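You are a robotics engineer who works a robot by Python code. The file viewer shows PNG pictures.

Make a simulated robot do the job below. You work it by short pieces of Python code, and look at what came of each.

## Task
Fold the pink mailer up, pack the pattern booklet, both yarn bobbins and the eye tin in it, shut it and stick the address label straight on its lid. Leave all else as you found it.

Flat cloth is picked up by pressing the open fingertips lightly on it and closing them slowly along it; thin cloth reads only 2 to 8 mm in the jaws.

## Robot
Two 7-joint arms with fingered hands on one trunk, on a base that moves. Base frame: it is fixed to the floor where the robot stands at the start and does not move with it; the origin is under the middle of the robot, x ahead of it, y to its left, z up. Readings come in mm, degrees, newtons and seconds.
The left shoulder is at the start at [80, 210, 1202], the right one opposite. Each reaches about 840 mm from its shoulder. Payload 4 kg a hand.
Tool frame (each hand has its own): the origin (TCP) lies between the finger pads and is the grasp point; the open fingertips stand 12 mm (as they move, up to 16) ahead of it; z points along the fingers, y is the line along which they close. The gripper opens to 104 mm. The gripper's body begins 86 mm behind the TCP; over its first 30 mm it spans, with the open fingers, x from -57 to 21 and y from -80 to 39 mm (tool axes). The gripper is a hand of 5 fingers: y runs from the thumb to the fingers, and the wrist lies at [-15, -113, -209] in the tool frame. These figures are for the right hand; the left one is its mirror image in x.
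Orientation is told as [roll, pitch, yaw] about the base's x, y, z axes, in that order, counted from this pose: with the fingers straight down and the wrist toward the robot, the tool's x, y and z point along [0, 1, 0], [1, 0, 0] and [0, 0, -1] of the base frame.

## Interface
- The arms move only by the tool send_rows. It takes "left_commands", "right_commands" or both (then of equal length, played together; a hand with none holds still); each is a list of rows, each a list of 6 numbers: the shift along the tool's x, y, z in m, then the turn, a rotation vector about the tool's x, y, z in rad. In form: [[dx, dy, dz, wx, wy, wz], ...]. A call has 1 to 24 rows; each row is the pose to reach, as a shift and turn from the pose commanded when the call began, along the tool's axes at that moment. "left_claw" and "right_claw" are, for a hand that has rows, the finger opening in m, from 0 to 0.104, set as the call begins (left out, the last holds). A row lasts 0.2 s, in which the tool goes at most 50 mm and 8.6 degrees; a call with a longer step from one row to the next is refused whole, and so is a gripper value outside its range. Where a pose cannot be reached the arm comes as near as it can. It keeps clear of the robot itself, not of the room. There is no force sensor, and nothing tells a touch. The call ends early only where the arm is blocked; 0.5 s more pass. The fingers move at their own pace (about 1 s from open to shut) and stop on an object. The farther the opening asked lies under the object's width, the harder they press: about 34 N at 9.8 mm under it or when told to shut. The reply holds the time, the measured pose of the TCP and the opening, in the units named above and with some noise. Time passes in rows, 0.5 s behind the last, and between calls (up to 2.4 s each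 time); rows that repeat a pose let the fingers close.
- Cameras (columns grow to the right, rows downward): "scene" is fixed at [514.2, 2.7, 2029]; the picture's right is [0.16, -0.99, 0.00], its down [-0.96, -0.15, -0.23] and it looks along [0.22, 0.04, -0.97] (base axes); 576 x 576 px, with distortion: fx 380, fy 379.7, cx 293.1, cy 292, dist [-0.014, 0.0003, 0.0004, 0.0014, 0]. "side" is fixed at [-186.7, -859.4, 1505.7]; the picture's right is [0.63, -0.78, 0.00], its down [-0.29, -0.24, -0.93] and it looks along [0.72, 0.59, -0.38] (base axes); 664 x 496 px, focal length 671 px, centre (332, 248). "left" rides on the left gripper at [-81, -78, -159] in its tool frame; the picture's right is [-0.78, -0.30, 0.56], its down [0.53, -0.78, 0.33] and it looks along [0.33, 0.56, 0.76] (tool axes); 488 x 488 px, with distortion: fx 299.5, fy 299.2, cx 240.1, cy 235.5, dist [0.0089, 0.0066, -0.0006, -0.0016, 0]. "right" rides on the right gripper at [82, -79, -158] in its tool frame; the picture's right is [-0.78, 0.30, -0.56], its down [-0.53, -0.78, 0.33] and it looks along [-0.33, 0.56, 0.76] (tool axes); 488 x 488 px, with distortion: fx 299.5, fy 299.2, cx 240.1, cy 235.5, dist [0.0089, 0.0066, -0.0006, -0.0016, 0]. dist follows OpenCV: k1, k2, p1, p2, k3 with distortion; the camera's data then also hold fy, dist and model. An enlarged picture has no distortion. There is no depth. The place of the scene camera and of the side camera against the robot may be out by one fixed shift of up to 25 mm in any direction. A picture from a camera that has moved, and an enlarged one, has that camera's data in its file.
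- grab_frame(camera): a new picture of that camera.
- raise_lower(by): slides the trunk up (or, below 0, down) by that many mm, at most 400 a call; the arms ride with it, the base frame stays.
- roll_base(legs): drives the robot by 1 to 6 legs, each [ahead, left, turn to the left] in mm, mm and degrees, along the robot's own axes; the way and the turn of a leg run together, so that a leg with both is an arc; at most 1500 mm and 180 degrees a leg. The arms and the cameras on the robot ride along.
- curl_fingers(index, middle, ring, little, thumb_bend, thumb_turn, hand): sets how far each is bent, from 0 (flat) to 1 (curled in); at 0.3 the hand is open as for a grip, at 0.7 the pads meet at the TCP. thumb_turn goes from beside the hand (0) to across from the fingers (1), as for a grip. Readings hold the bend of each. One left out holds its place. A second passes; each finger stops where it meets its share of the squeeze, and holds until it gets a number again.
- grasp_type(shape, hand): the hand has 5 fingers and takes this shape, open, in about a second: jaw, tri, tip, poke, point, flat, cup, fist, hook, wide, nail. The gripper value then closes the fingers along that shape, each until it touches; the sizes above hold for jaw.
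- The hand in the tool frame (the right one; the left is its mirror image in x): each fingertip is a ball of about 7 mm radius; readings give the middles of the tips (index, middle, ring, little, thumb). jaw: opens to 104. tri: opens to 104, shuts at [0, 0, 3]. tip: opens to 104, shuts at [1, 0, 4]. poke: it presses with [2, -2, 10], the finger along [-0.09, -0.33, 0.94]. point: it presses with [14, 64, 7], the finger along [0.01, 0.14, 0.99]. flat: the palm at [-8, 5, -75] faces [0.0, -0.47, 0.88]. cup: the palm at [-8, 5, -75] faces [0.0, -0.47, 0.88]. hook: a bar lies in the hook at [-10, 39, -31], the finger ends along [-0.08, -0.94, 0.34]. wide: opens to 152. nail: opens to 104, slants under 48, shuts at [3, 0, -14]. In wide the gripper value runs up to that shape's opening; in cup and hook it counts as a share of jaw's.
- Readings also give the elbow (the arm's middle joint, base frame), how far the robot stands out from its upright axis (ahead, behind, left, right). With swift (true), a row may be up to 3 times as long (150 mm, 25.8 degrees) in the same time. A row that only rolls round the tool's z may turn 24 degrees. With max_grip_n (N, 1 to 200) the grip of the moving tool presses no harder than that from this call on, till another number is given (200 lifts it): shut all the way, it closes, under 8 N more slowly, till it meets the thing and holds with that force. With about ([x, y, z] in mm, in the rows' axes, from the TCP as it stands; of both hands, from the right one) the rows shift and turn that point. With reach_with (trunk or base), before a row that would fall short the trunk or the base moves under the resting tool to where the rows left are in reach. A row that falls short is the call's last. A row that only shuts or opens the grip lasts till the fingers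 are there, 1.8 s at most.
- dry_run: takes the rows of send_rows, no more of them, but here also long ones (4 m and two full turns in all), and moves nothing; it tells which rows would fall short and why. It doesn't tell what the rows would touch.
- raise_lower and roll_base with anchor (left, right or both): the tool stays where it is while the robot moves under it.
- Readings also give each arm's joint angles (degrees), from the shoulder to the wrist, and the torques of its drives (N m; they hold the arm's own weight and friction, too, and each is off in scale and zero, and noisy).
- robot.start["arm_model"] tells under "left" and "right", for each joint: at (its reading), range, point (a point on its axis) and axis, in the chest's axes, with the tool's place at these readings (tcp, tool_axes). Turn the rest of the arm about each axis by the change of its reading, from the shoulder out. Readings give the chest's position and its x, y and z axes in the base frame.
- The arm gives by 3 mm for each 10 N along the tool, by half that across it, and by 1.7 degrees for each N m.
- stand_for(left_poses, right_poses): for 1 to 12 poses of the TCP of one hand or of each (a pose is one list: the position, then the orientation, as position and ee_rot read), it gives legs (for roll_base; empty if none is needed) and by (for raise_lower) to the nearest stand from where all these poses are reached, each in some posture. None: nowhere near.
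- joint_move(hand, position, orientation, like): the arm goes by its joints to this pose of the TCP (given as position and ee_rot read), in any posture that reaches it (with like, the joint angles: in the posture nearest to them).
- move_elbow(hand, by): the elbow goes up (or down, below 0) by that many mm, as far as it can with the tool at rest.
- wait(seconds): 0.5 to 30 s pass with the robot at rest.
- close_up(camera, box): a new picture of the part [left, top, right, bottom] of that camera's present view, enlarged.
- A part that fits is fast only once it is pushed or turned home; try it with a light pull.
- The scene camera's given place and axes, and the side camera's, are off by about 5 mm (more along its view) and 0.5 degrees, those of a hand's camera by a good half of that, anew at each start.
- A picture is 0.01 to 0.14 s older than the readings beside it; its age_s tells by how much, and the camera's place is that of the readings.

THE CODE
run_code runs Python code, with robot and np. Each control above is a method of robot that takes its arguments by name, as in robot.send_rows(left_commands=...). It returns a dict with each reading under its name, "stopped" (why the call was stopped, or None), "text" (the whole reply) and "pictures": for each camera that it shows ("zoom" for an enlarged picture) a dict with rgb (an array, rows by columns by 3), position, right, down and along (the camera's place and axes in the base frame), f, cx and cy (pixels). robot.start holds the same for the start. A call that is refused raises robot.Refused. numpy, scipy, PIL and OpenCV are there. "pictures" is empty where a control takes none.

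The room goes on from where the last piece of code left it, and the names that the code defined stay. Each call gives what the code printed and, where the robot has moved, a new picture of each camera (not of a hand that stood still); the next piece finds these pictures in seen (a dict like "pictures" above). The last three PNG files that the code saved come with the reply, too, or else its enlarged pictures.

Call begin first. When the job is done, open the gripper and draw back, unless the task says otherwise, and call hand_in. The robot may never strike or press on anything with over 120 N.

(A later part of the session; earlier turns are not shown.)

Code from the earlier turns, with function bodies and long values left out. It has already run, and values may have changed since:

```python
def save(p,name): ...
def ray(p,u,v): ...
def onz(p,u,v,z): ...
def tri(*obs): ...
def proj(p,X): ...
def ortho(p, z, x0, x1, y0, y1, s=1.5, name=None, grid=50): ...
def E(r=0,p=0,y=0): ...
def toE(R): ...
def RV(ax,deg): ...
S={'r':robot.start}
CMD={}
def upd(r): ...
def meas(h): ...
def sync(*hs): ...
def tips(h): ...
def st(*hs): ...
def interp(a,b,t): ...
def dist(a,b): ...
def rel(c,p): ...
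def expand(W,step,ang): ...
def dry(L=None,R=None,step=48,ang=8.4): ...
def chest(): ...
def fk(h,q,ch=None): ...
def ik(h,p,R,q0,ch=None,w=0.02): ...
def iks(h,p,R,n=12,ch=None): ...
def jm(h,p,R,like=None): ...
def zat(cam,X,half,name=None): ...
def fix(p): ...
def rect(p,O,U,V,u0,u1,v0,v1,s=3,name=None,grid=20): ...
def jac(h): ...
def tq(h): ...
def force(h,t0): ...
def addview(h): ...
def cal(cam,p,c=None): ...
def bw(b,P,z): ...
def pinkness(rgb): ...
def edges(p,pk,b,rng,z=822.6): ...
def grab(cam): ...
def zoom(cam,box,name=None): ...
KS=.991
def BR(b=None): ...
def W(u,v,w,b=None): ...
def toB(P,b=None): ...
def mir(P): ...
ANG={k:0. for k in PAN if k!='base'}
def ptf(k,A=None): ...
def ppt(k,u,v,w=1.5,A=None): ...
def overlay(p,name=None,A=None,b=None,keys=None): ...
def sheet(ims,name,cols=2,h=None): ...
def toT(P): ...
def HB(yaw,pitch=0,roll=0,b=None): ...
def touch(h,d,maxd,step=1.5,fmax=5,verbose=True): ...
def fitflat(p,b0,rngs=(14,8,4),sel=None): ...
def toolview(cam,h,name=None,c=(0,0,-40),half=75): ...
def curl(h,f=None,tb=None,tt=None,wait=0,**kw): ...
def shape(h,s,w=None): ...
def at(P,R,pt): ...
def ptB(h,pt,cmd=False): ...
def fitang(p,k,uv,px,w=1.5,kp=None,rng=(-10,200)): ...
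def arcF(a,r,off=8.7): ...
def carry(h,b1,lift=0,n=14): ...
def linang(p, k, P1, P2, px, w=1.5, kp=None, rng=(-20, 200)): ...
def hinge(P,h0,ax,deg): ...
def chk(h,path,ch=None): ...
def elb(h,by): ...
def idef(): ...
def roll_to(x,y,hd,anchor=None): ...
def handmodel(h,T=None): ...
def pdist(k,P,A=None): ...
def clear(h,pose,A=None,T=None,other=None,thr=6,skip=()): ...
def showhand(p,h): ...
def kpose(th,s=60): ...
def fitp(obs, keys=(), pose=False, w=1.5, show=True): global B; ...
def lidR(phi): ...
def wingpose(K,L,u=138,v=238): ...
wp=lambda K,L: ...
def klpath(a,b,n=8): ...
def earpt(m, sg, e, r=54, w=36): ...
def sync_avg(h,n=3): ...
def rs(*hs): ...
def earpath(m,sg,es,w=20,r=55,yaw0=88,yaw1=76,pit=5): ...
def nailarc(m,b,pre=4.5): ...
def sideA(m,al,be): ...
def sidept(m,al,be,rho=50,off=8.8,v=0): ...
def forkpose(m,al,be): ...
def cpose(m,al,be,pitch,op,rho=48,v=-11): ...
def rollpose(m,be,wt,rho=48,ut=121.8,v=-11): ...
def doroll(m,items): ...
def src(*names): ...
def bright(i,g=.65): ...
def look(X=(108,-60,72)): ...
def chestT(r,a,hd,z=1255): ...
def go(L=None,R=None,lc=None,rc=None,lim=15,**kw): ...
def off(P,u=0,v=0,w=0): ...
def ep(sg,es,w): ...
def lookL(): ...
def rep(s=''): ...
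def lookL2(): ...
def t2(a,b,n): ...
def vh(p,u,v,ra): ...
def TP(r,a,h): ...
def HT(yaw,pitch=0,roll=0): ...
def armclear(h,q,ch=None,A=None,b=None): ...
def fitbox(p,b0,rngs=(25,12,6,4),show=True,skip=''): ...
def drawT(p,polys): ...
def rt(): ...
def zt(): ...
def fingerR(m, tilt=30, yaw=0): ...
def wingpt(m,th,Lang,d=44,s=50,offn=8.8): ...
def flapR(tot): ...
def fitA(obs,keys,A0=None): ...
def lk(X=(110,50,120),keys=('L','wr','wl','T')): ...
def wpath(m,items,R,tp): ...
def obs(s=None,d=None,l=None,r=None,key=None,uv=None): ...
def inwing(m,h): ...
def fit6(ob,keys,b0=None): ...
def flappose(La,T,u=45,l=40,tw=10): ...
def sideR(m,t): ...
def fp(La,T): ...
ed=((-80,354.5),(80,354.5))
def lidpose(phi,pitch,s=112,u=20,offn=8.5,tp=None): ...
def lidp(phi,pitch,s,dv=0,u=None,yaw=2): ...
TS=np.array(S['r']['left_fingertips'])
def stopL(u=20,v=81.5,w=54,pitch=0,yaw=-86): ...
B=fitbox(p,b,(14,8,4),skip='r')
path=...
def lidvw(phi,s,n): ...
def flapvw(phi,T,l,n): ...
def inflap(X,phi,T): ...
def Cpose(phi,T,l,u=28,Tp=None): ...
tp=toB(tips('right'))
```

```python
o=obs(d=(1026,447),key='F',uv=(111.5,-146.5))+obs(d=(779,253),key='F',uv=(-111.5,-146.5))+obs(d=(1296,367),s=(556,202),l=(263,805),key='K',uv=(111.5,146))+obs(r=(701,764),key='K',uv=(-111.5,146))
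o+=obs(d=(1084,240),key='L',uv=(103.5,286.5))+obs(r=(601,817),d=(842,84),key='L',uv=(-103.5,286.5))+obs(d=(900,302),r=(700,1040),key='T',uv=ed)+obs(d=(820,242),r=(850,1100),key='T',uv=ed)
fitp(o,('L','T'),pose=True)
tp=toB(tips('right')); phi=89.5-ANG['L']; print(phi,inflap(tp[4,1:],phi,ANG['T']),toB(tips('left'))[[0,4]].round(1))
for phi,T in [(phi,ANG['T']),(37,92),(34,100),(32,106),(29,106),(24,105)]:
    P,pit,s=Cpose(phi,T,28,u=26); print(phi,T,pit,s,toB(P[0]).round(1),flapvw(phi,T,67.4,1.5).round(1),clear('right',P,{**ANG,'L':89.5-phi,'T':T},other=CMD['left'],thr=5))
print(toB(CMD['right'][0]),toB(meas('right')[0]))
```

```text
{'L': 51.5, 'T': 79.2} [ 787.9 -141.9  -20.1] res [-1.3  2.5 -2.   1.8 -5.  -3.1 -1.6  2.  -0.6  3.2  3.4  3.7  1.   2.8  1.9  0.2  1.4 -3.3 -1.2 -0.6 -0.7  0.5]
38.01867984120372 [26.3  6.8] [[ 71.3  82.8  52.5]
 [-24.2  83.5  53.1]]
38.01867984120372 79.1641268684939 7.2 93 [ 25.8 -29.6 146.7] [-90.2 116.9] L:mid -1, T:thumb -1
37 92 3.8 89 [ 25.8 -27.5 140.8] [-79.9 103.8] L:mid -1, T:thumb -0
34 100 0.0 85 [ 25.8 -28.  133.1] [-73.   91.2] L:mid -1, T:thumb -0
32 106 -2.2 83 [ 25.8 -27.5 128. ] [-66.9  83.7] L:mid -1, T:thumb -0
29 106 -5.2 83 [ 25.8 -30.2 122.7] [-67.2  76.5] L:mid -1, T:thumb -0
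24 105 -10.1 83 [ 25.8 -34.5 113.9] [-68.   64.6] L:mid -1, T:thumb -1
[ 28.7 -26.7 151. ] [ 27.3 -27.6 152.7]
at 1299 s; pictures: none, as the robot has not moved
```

```python
TH0=np.array(S['r']['right_fingertips'][4]); dlt=toB(CMD['right'][0])-toB(meas('right')[0]); print(dlt)
def thp(phi,T,pit,l=26.5,n=6.8,u=26): 
    return off(at(W(u,*flapvw(phi,T,l,n)),HB(0,pit),TH0),*dlt)
print(toB(thp(38,79,-2.7)[0]),toB(CMD['right'][0]))
go(R=[thp(37,86,-2),thp(36,93,-2),thp(35,100,-2.5)],step=2.5,ang=2.5)
print(S['r']['right_fingertips'],S['r']['left_fingertips']); tp=toB(tips('right')); print(tp.round())
ANG['L']=54.5; ANG['T']=100
lk((30,-30,100),('F','L','T','K'))
```

```text
[ 1.4  0.9 -1.7]
[ 27.2 -26.9 150.9] [ 28.7 -26.7 151. ]
right pos [ 754.2 -157.8  956.9] rot [  0.   -1.8 -19.7] err [-1.7  1.3  1.2] aerr [0.2 0.7 0.4] w 52.8 q [ 15.  80. -98. 104.  40. -93. 102.]
[[6.4, 33.0, 3.6], [-11.9, 33.2, 4.3], [-26.2, 34.8, -0.2], [-41.8, 36.6, -11.1], [-0.2, -35.4, 3.1]] [[-5.4, 46.0, 3.5], [11.7, 46.0, 4.2], [27.5, 48.0, -0.1], [42.4, 48.8, -14.8], [1.7, -45.8, 3.9]]
[[ 20.   7. 135.]
 [ 38.   7. 134.]
 [ 52.   9. 138.]
 [ 68.  10. 149.]
 [ 27. -61. 133.]]
at 1301 s; pictures: scene, right, side, a.png
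```

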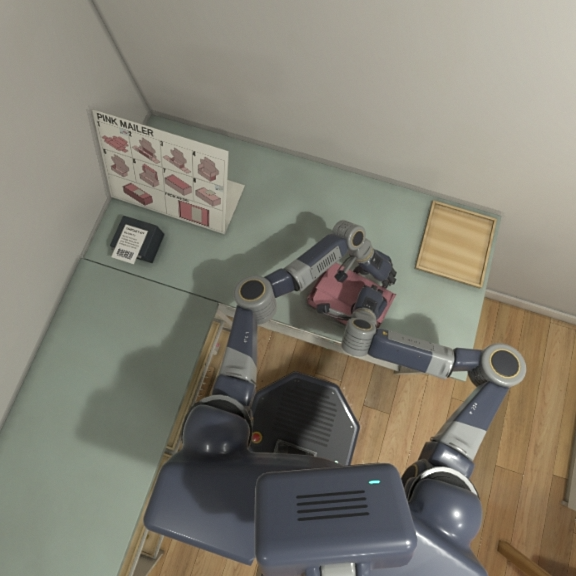

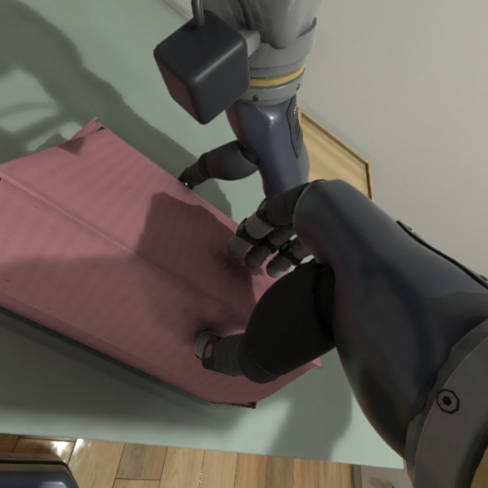

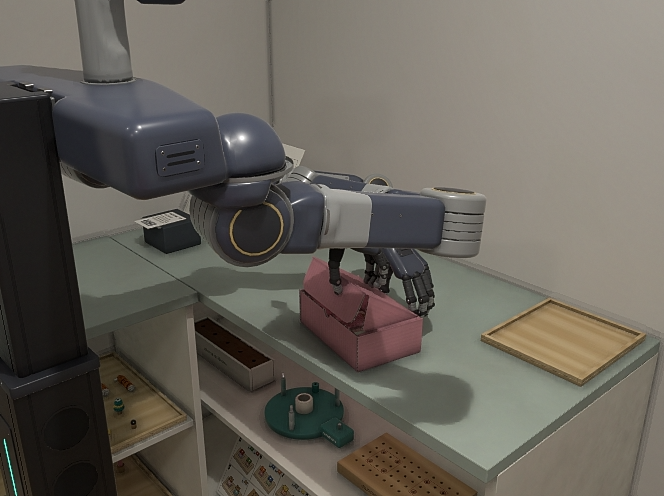

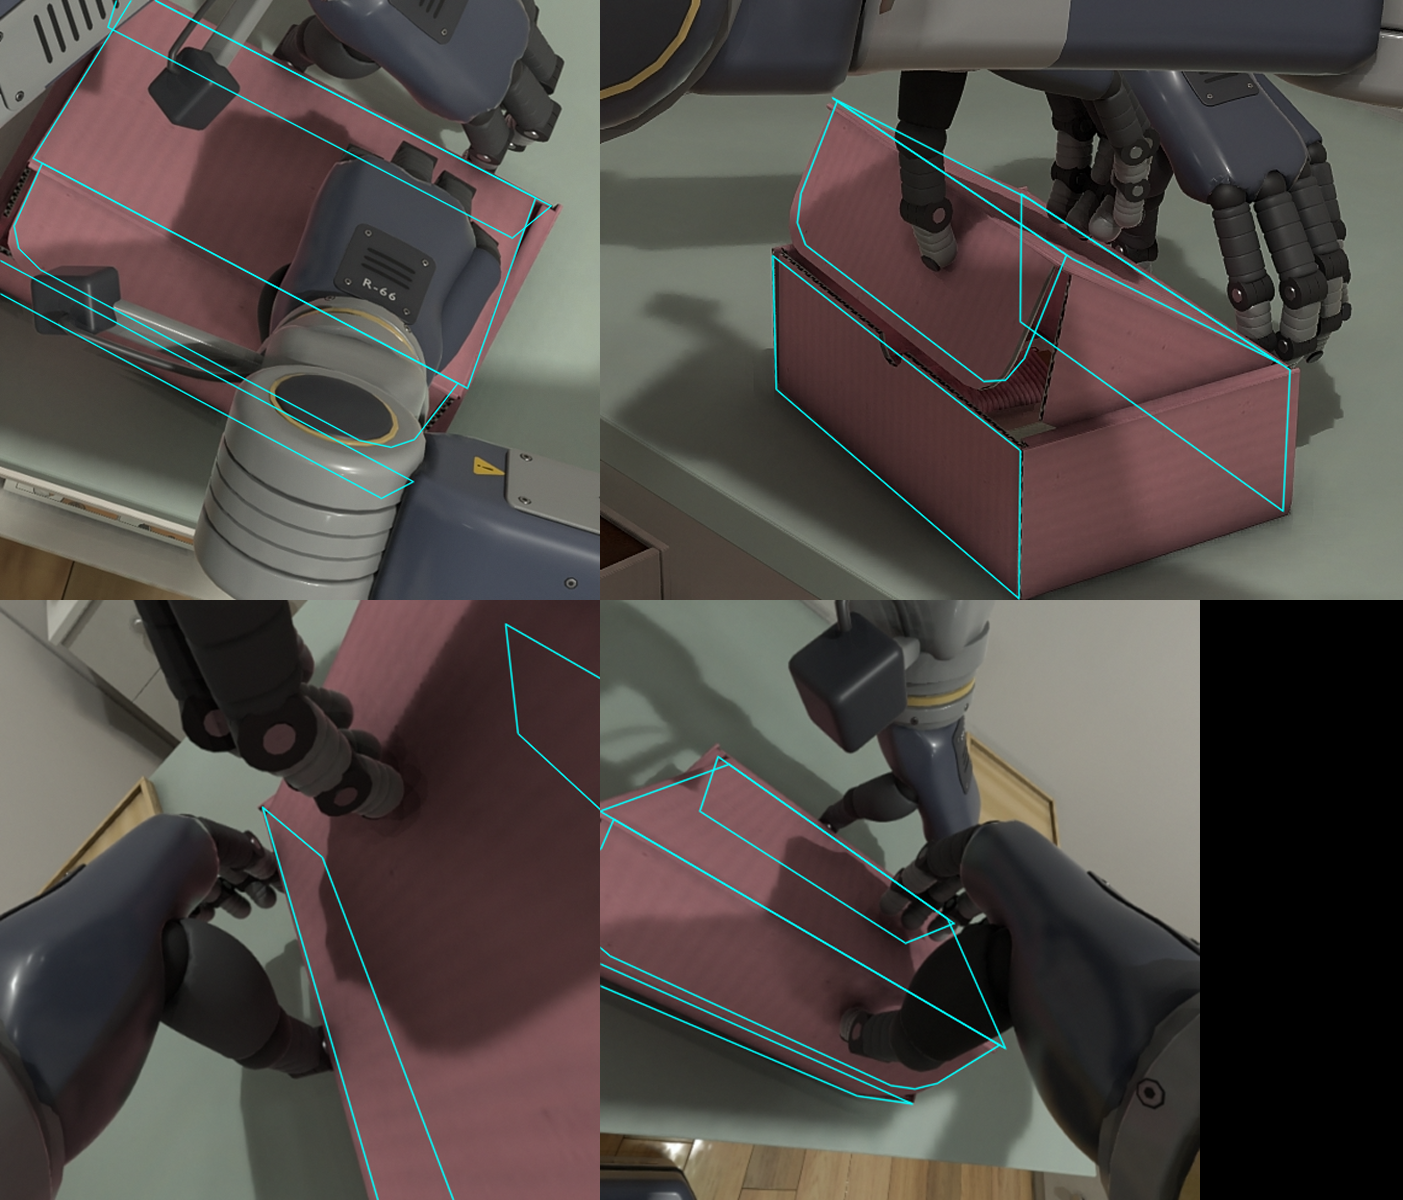

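```python
def flaplook():
    a=zat('side',W(85,-70,85),28); b_=zat('side',W(-85,-70,85),28); c=zat('right',W(-40,-70,85),110); d=zat('scene',W(-95,-65,85),22)
    S['pics2']=(a,b_,c,d); sheet([overlay(q,keys=('F','T')) for q in (a,b_,c,d)],'b.png',2,600)
    sheet([bright(q['rgb']) if False else q['rgb'] for q in (a,b_,c,d)],'c.png',2,600)
o=obs(d=(1070,262),key='L',uv=(103.5,286.5))+obs(d=(828,106),key='L',uv=(-103.5,286.5))+obs(d=(900,331),r=(700,1022),key='T',uv=ed)+obs(d=(820,268),r=(850,1081),key='T',uv=ed)
fitp(o,('L','T')); phi=89.5-ANG['L']; print(phi,flapvw(phi,ANG['T'],67.4,1.5),inflap(toB(tips('right'))[4,1:],phi,ANG['T']))
flaplook()
```

```text
{'L': 55.6, 'T': 92.0} [ 787.9 -141.9  -20.1] res [-0.9  1.4  1.2 -3.1  0.1  2.4 -0.7 -2.8]
33.93414324708959 [-81.2  95.6] [25.2  4.5]
at 1301 s; pictures: b.png, c.png
```

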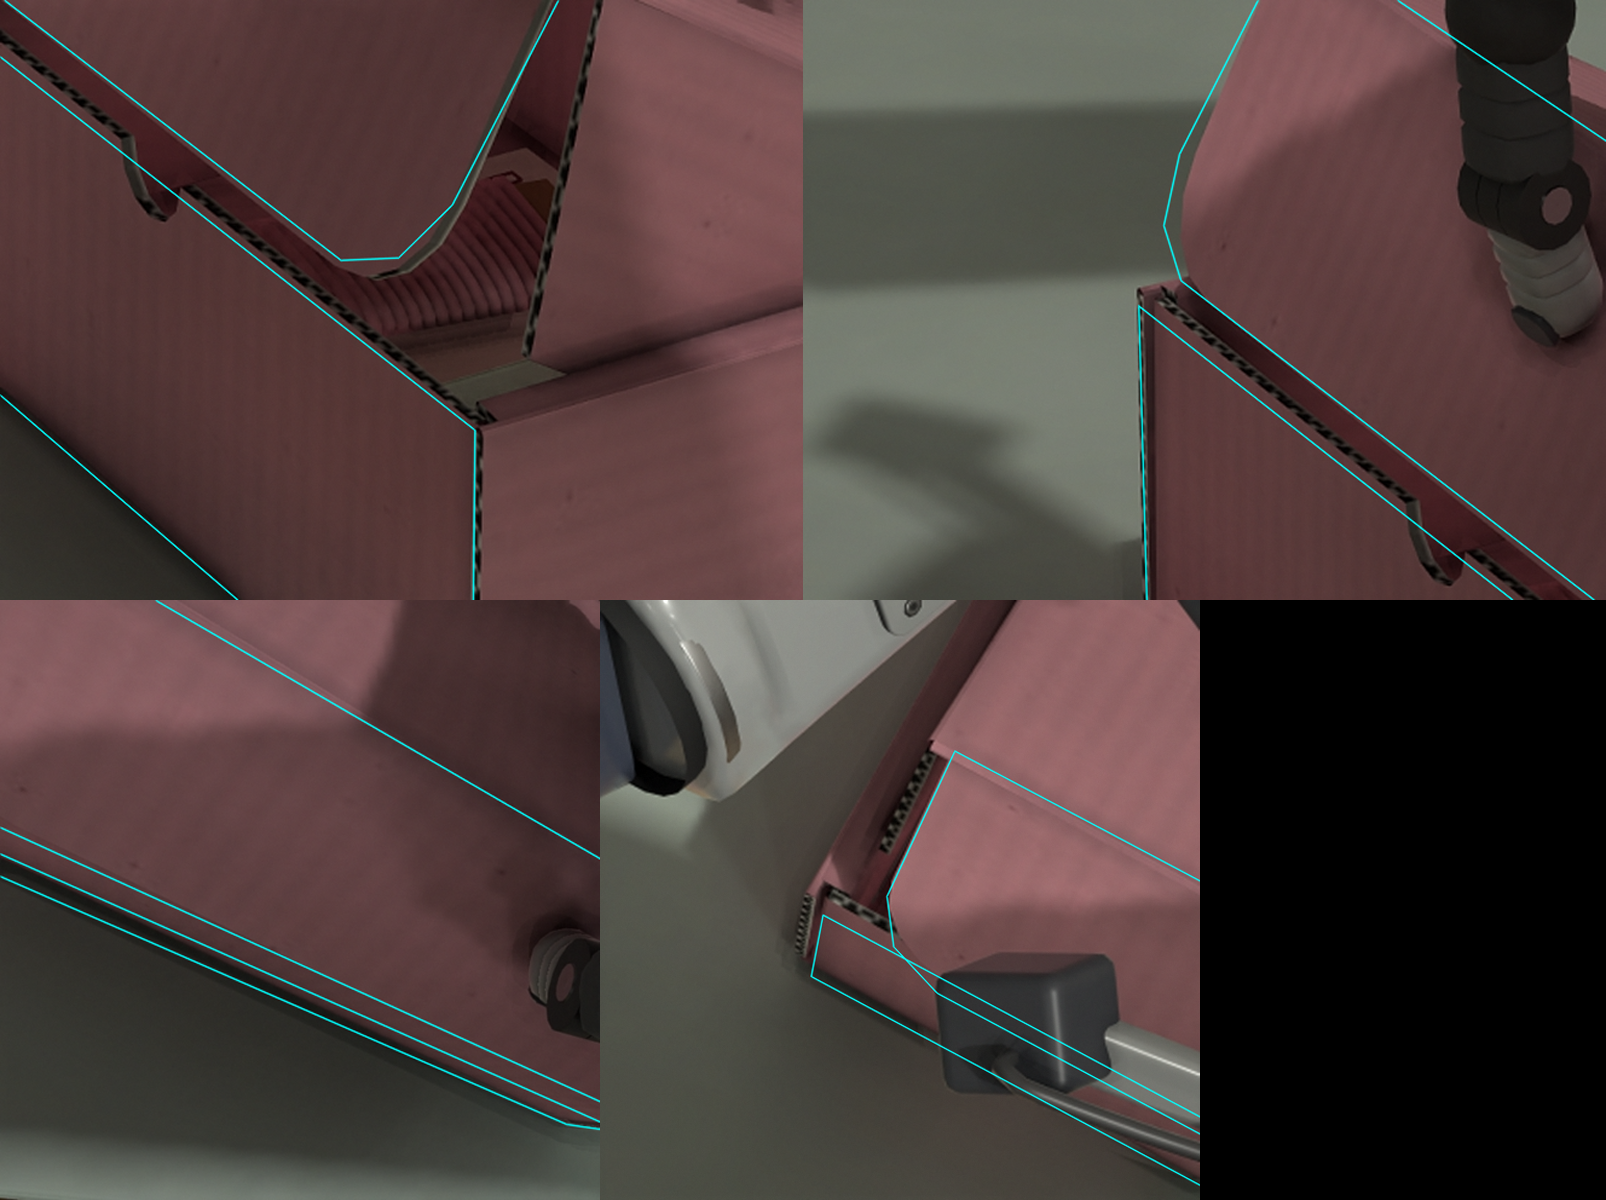

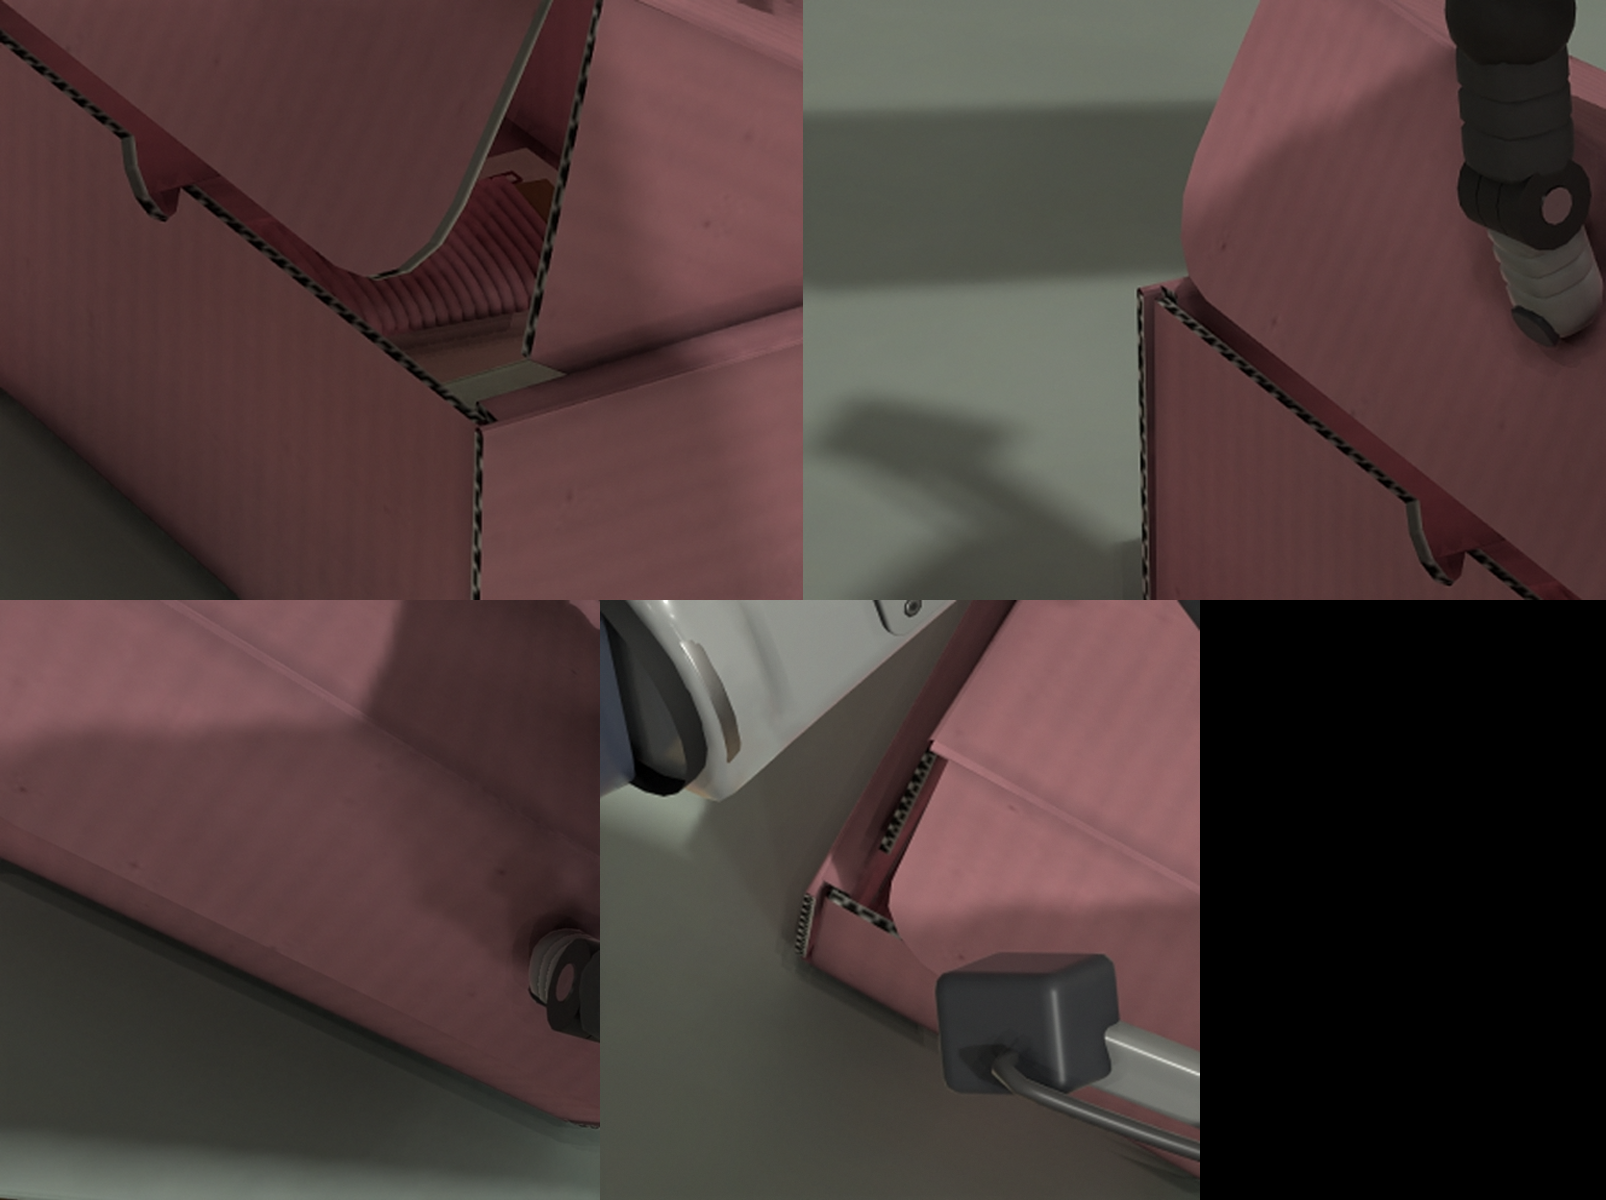

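```python
B[:2]=W(0,1.5,0)[:2]; ANG['F']=91
d=flapvw(34,106,26,8.5)-flapvw(34,93,26,8.5); print(d)
go(R=off(CMD['right'],v=d[0]+1.2,w=d[1]),step=1.5)
print(S['r']['right_fingertips']); print(toB(tips('right')).round())
ANG['T']=105
flaplook()
```

```text
[ 4.6 -4.2]
right pos [ 760.  -160.8  952.7] rot [  0.  -2. -20.] err [-1.3  0.3  1.2] aerr [0.2 0.5 0.1] w 52.0 q [ 15.  80. -98. 103.  40. -92. 101.]
[[6.4, 33.0, 3.6], [-11.9, 33.2, 4.3], [-26.2, 34.8, -0.2], [-41.8, 36.6, -11.1], [0.6, -33.7, 2.1]]
[[ 21.  12. 131.]
 [ 39.  12. 130.]
 [ 53.  14. 134.]
 [ 69.  15. 145.]
 [ 27. -55. 130.]]
at 1303 s; pictures: scene, right, left, side, b.png, c.png
```

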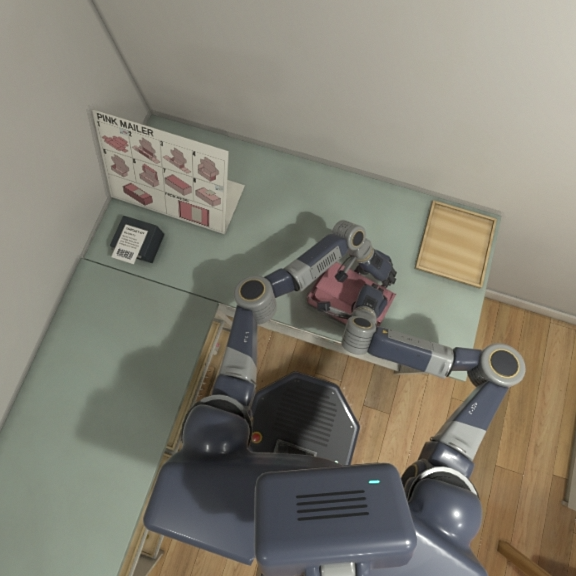

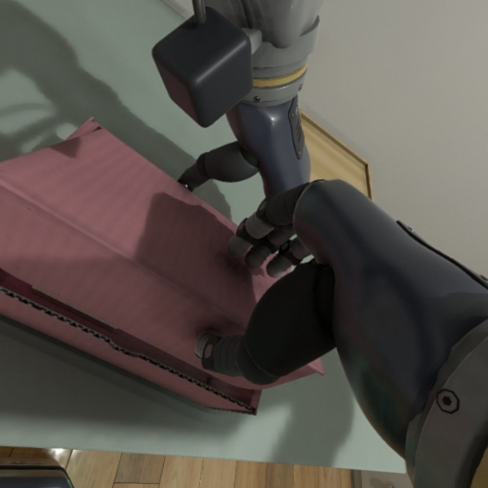

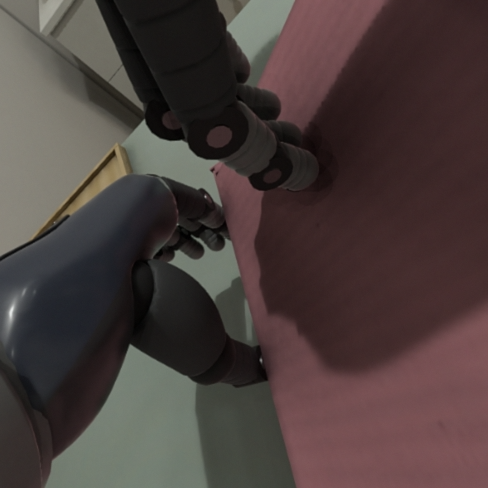

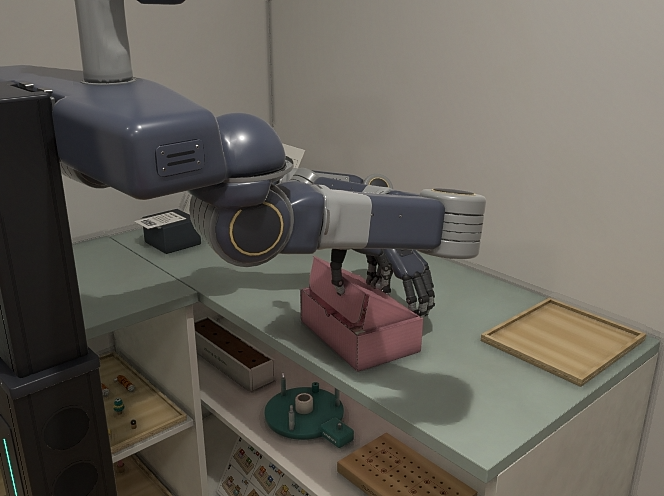

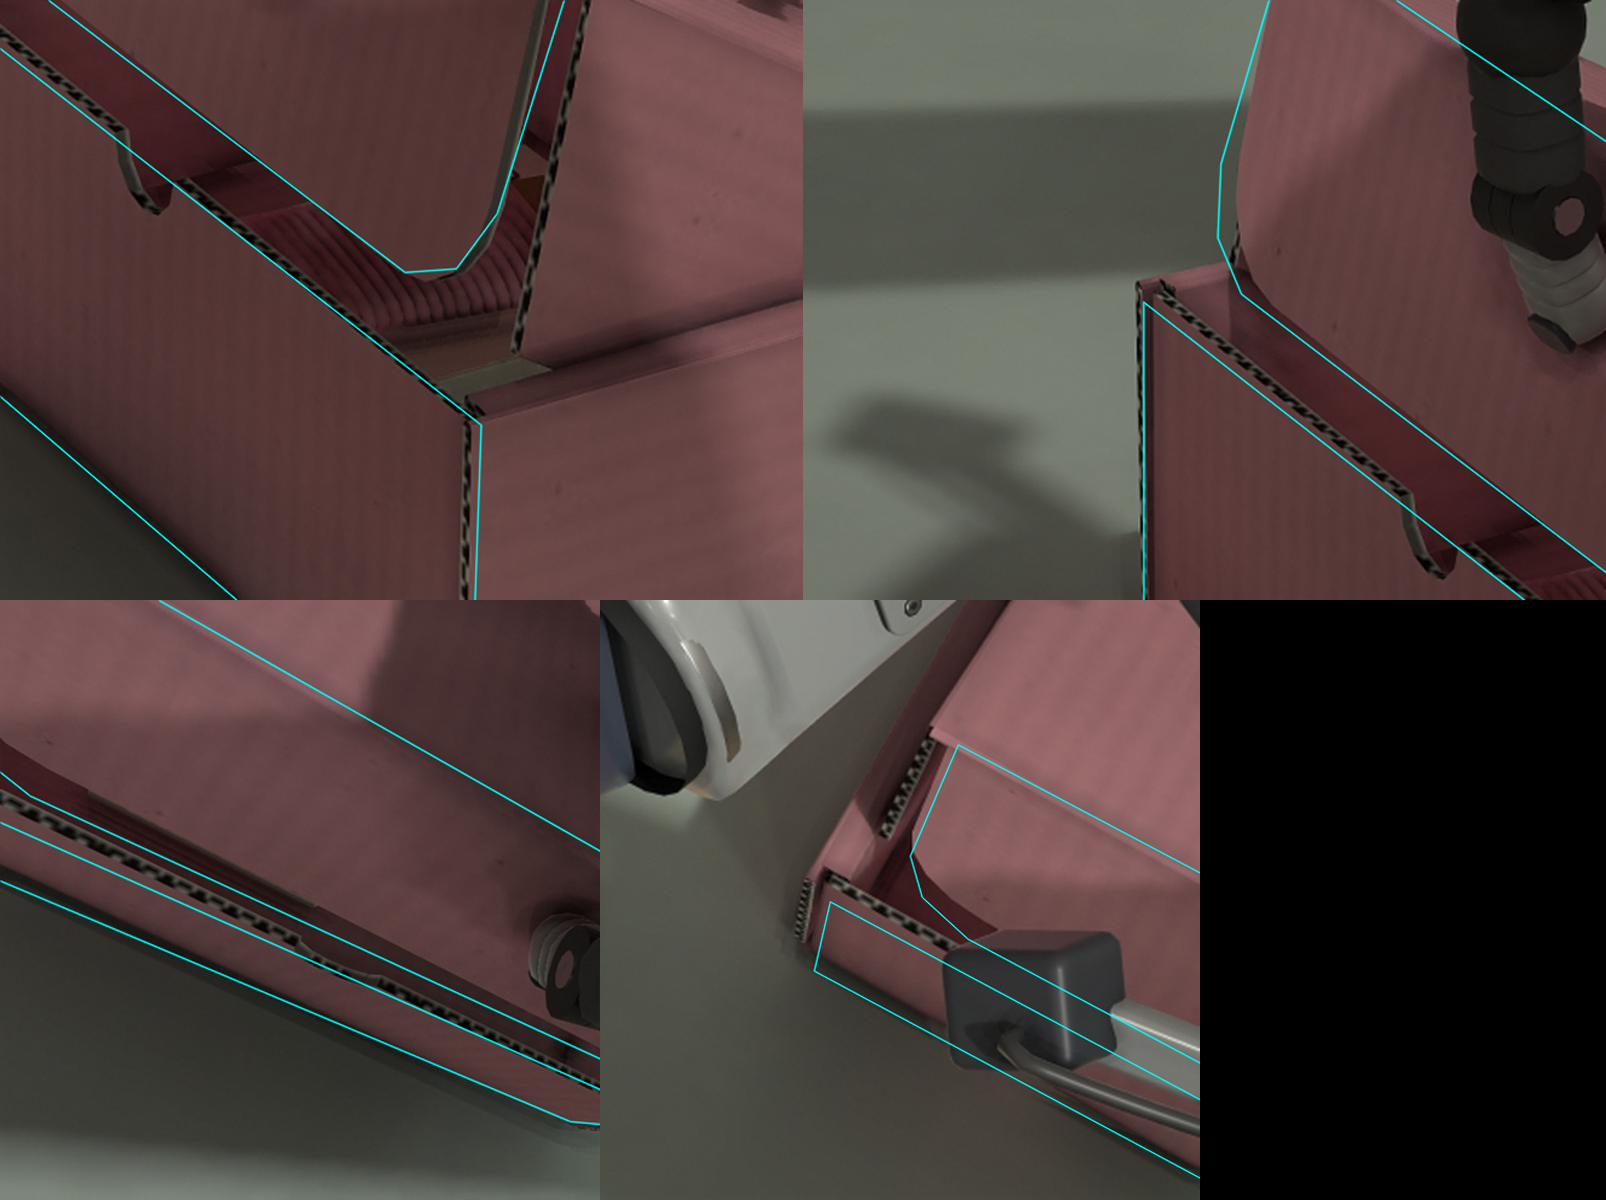

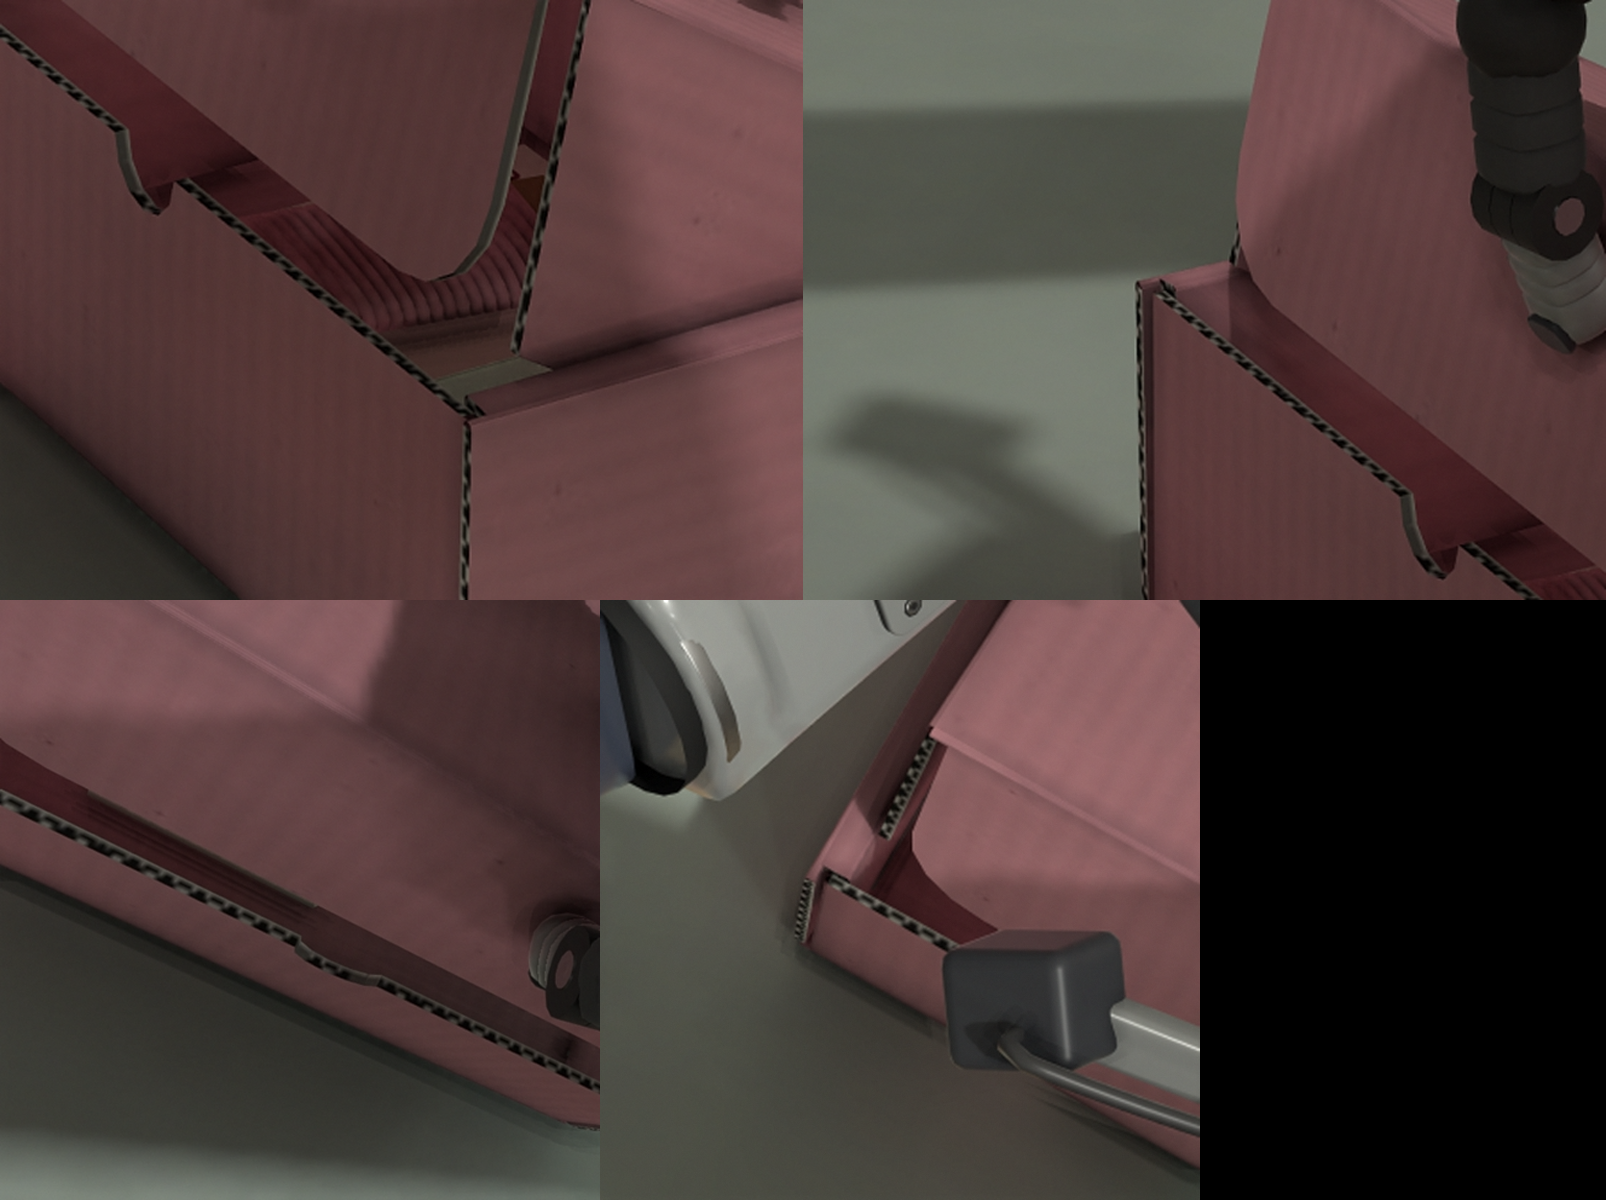

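```python
Pc=CMD['right']; H0=(0,*(lidvw(0,0,0)+[1,0]))
go(R=[hinge(Pc,H0,(1,0,0),a) for a in (2,4,6,8)],step=2.5)
print(S['r']['right_fingertips']); print(toB(tips('right')).round())
ANG['L']=63.5
flaplook()
```

```text
right pos [ 753.  -157.4  939.6] rot [  0.1 -10.1 -19.8] err [-1.6  1.3  1.4] aerr [0.2 0.3 0.3] w 51.3 q [  13.   77. -105.  105.   28.  -95.  110.]
[[6.4, 33.0, 3.6], [-11.9, 33.2, 4.3], [-26.2, 34.8, -0.2], [-41.8, 36.6, -11.1], [0.2, -33.5, 3.0]]
[[ 20.   4. 122.]
 [ 38.   5. 121.]
 [ 53.   5. 126.]
 [ 68.   5. 137.]
 [ 26. -61. 111.]]
at 1305 s; pictures: scene, right, side, b.png, c.png
```

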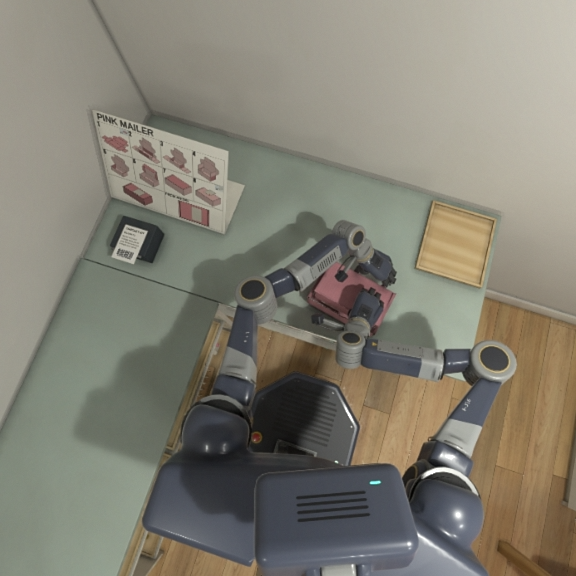

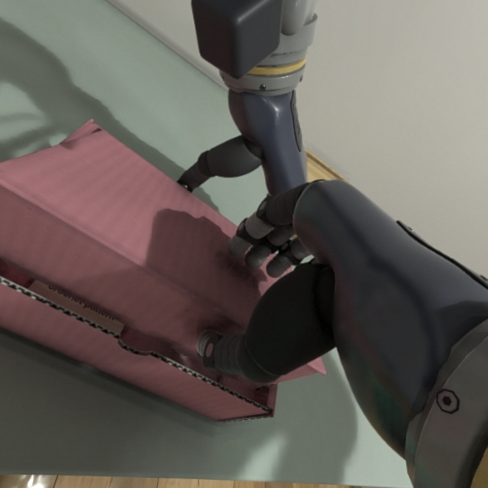

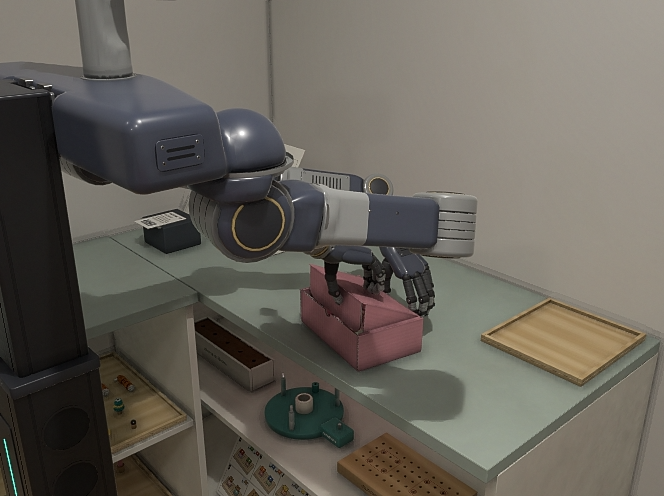

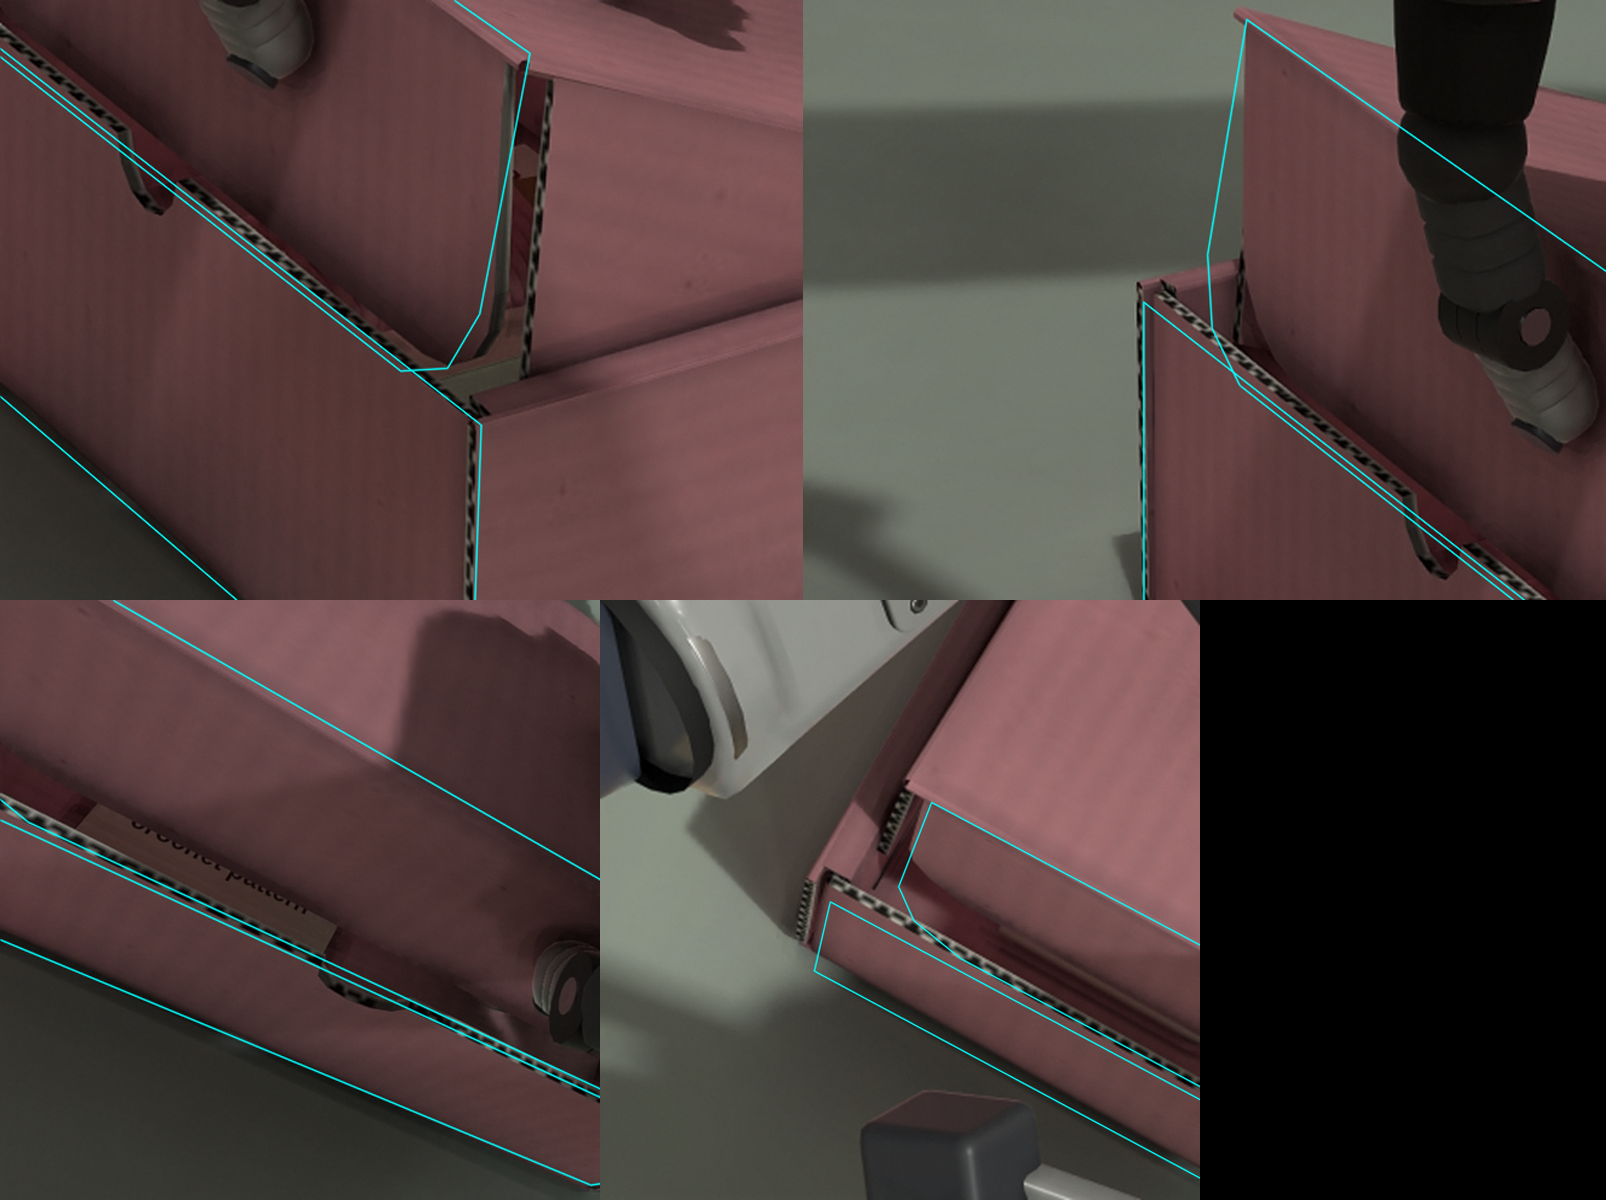

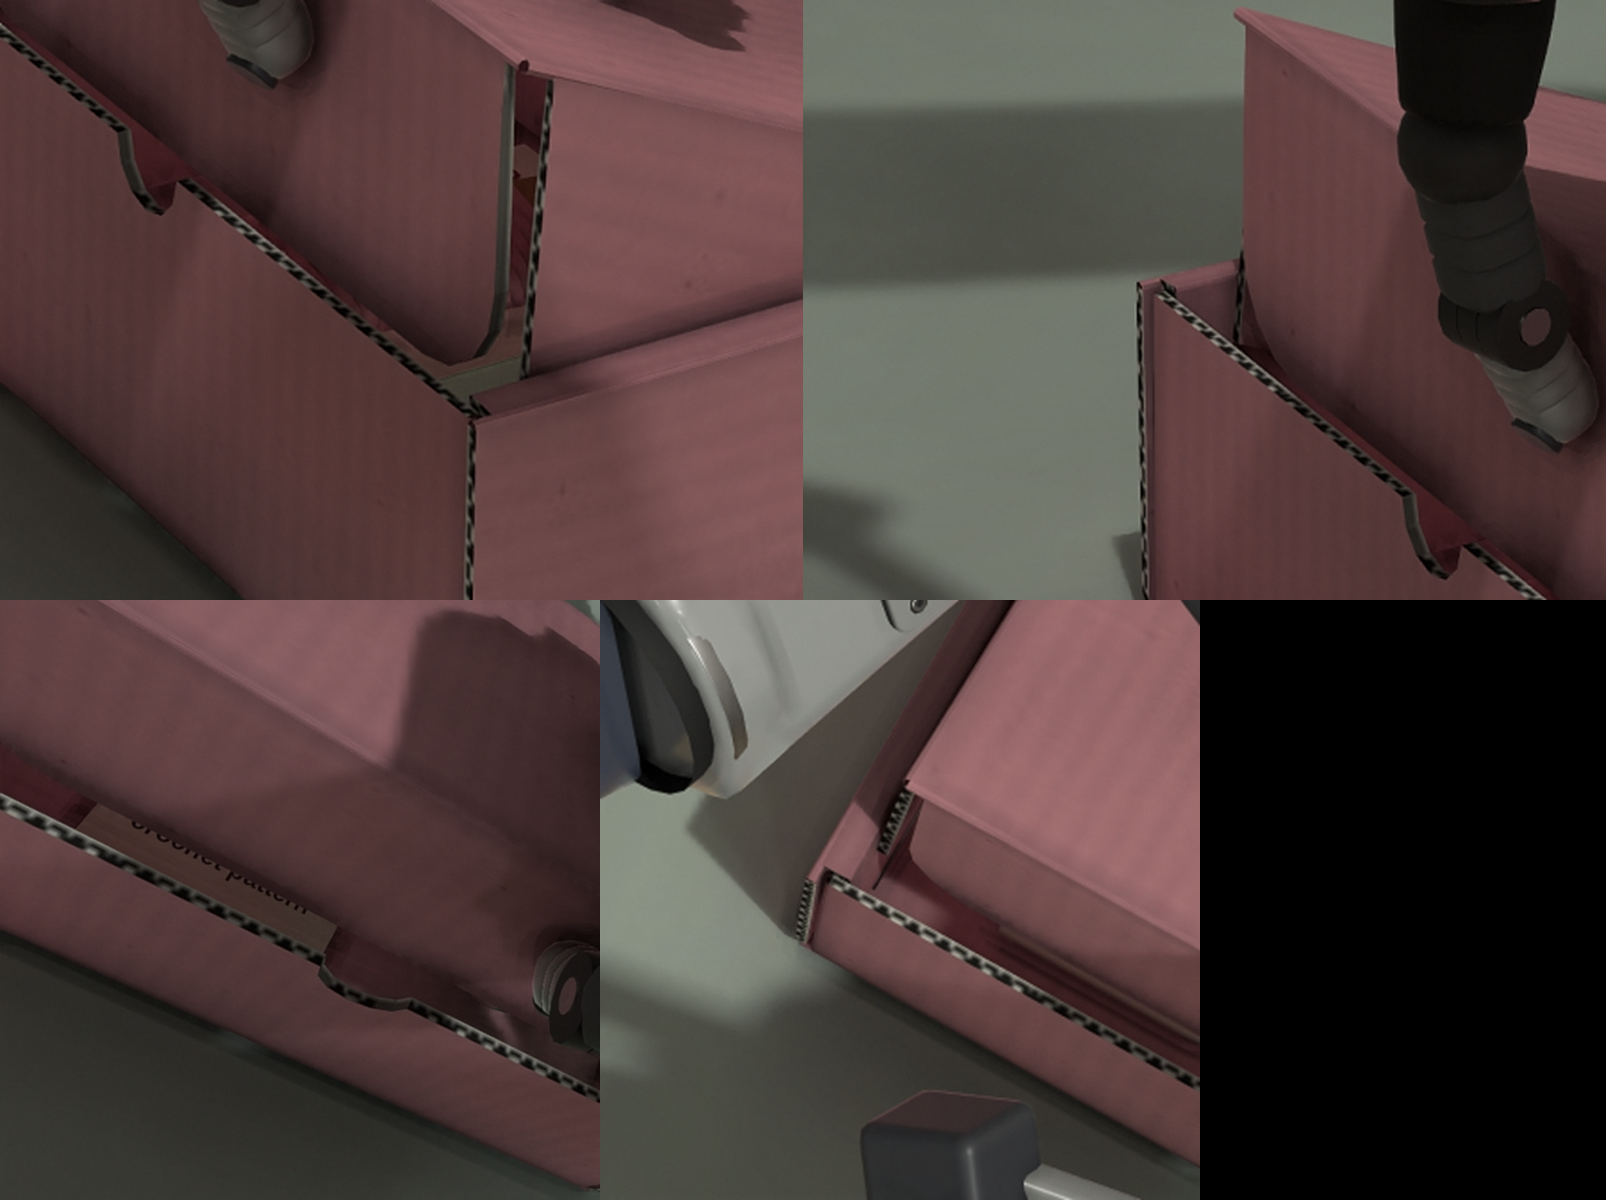

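```python
th_c=toB(CMD['right'][0]+CMD['right'][1]@TH0); print(th_c)
f0=flapvw(26,111,26,8.5)
seq=[(24,108,-10.5),(22,105,-11),(19,102,-12)]
go(R=[at(W(th_c[0],*(th_c[1:]+flapvw(ph,T,26,8.5)-f0)),HB(0,pit),TH0) for ph,T,pit in seq],step=2.5)
print(S['r']['right_fingertips']); print(toB(tips('right')).round())
ANG['L']=70.5; ANG['T']=102
flaplook()
```

```text
[ 27.4 -61.2 109. ]
right pos [ 746.9 -154.8  924. ] rot [ -0.2 -11.9 -19.6] err [-0.6  1.3  0.3] aerr [-0.2  0.2  0.4] w 51.9 q [  12.   76. -108.  106.   25.  -96.  113.]
[[6.4, 33.0, 3.6], [-11.6, 34.4, 3.8], [-26.2, 34.8, -0.2], [-41.8, 36.6, -11.1], [0.2, -33.5, 3.0]]
[[ 20.  -3. 108.]
 [ 38.  -1. 108.]
 [ 52.  -1. 112.]
 [ 68.  -2. 123.]
 [ 26. -68.  94.]]
at 1307 s; pictures: scene, right, side, b.png, c.png
```

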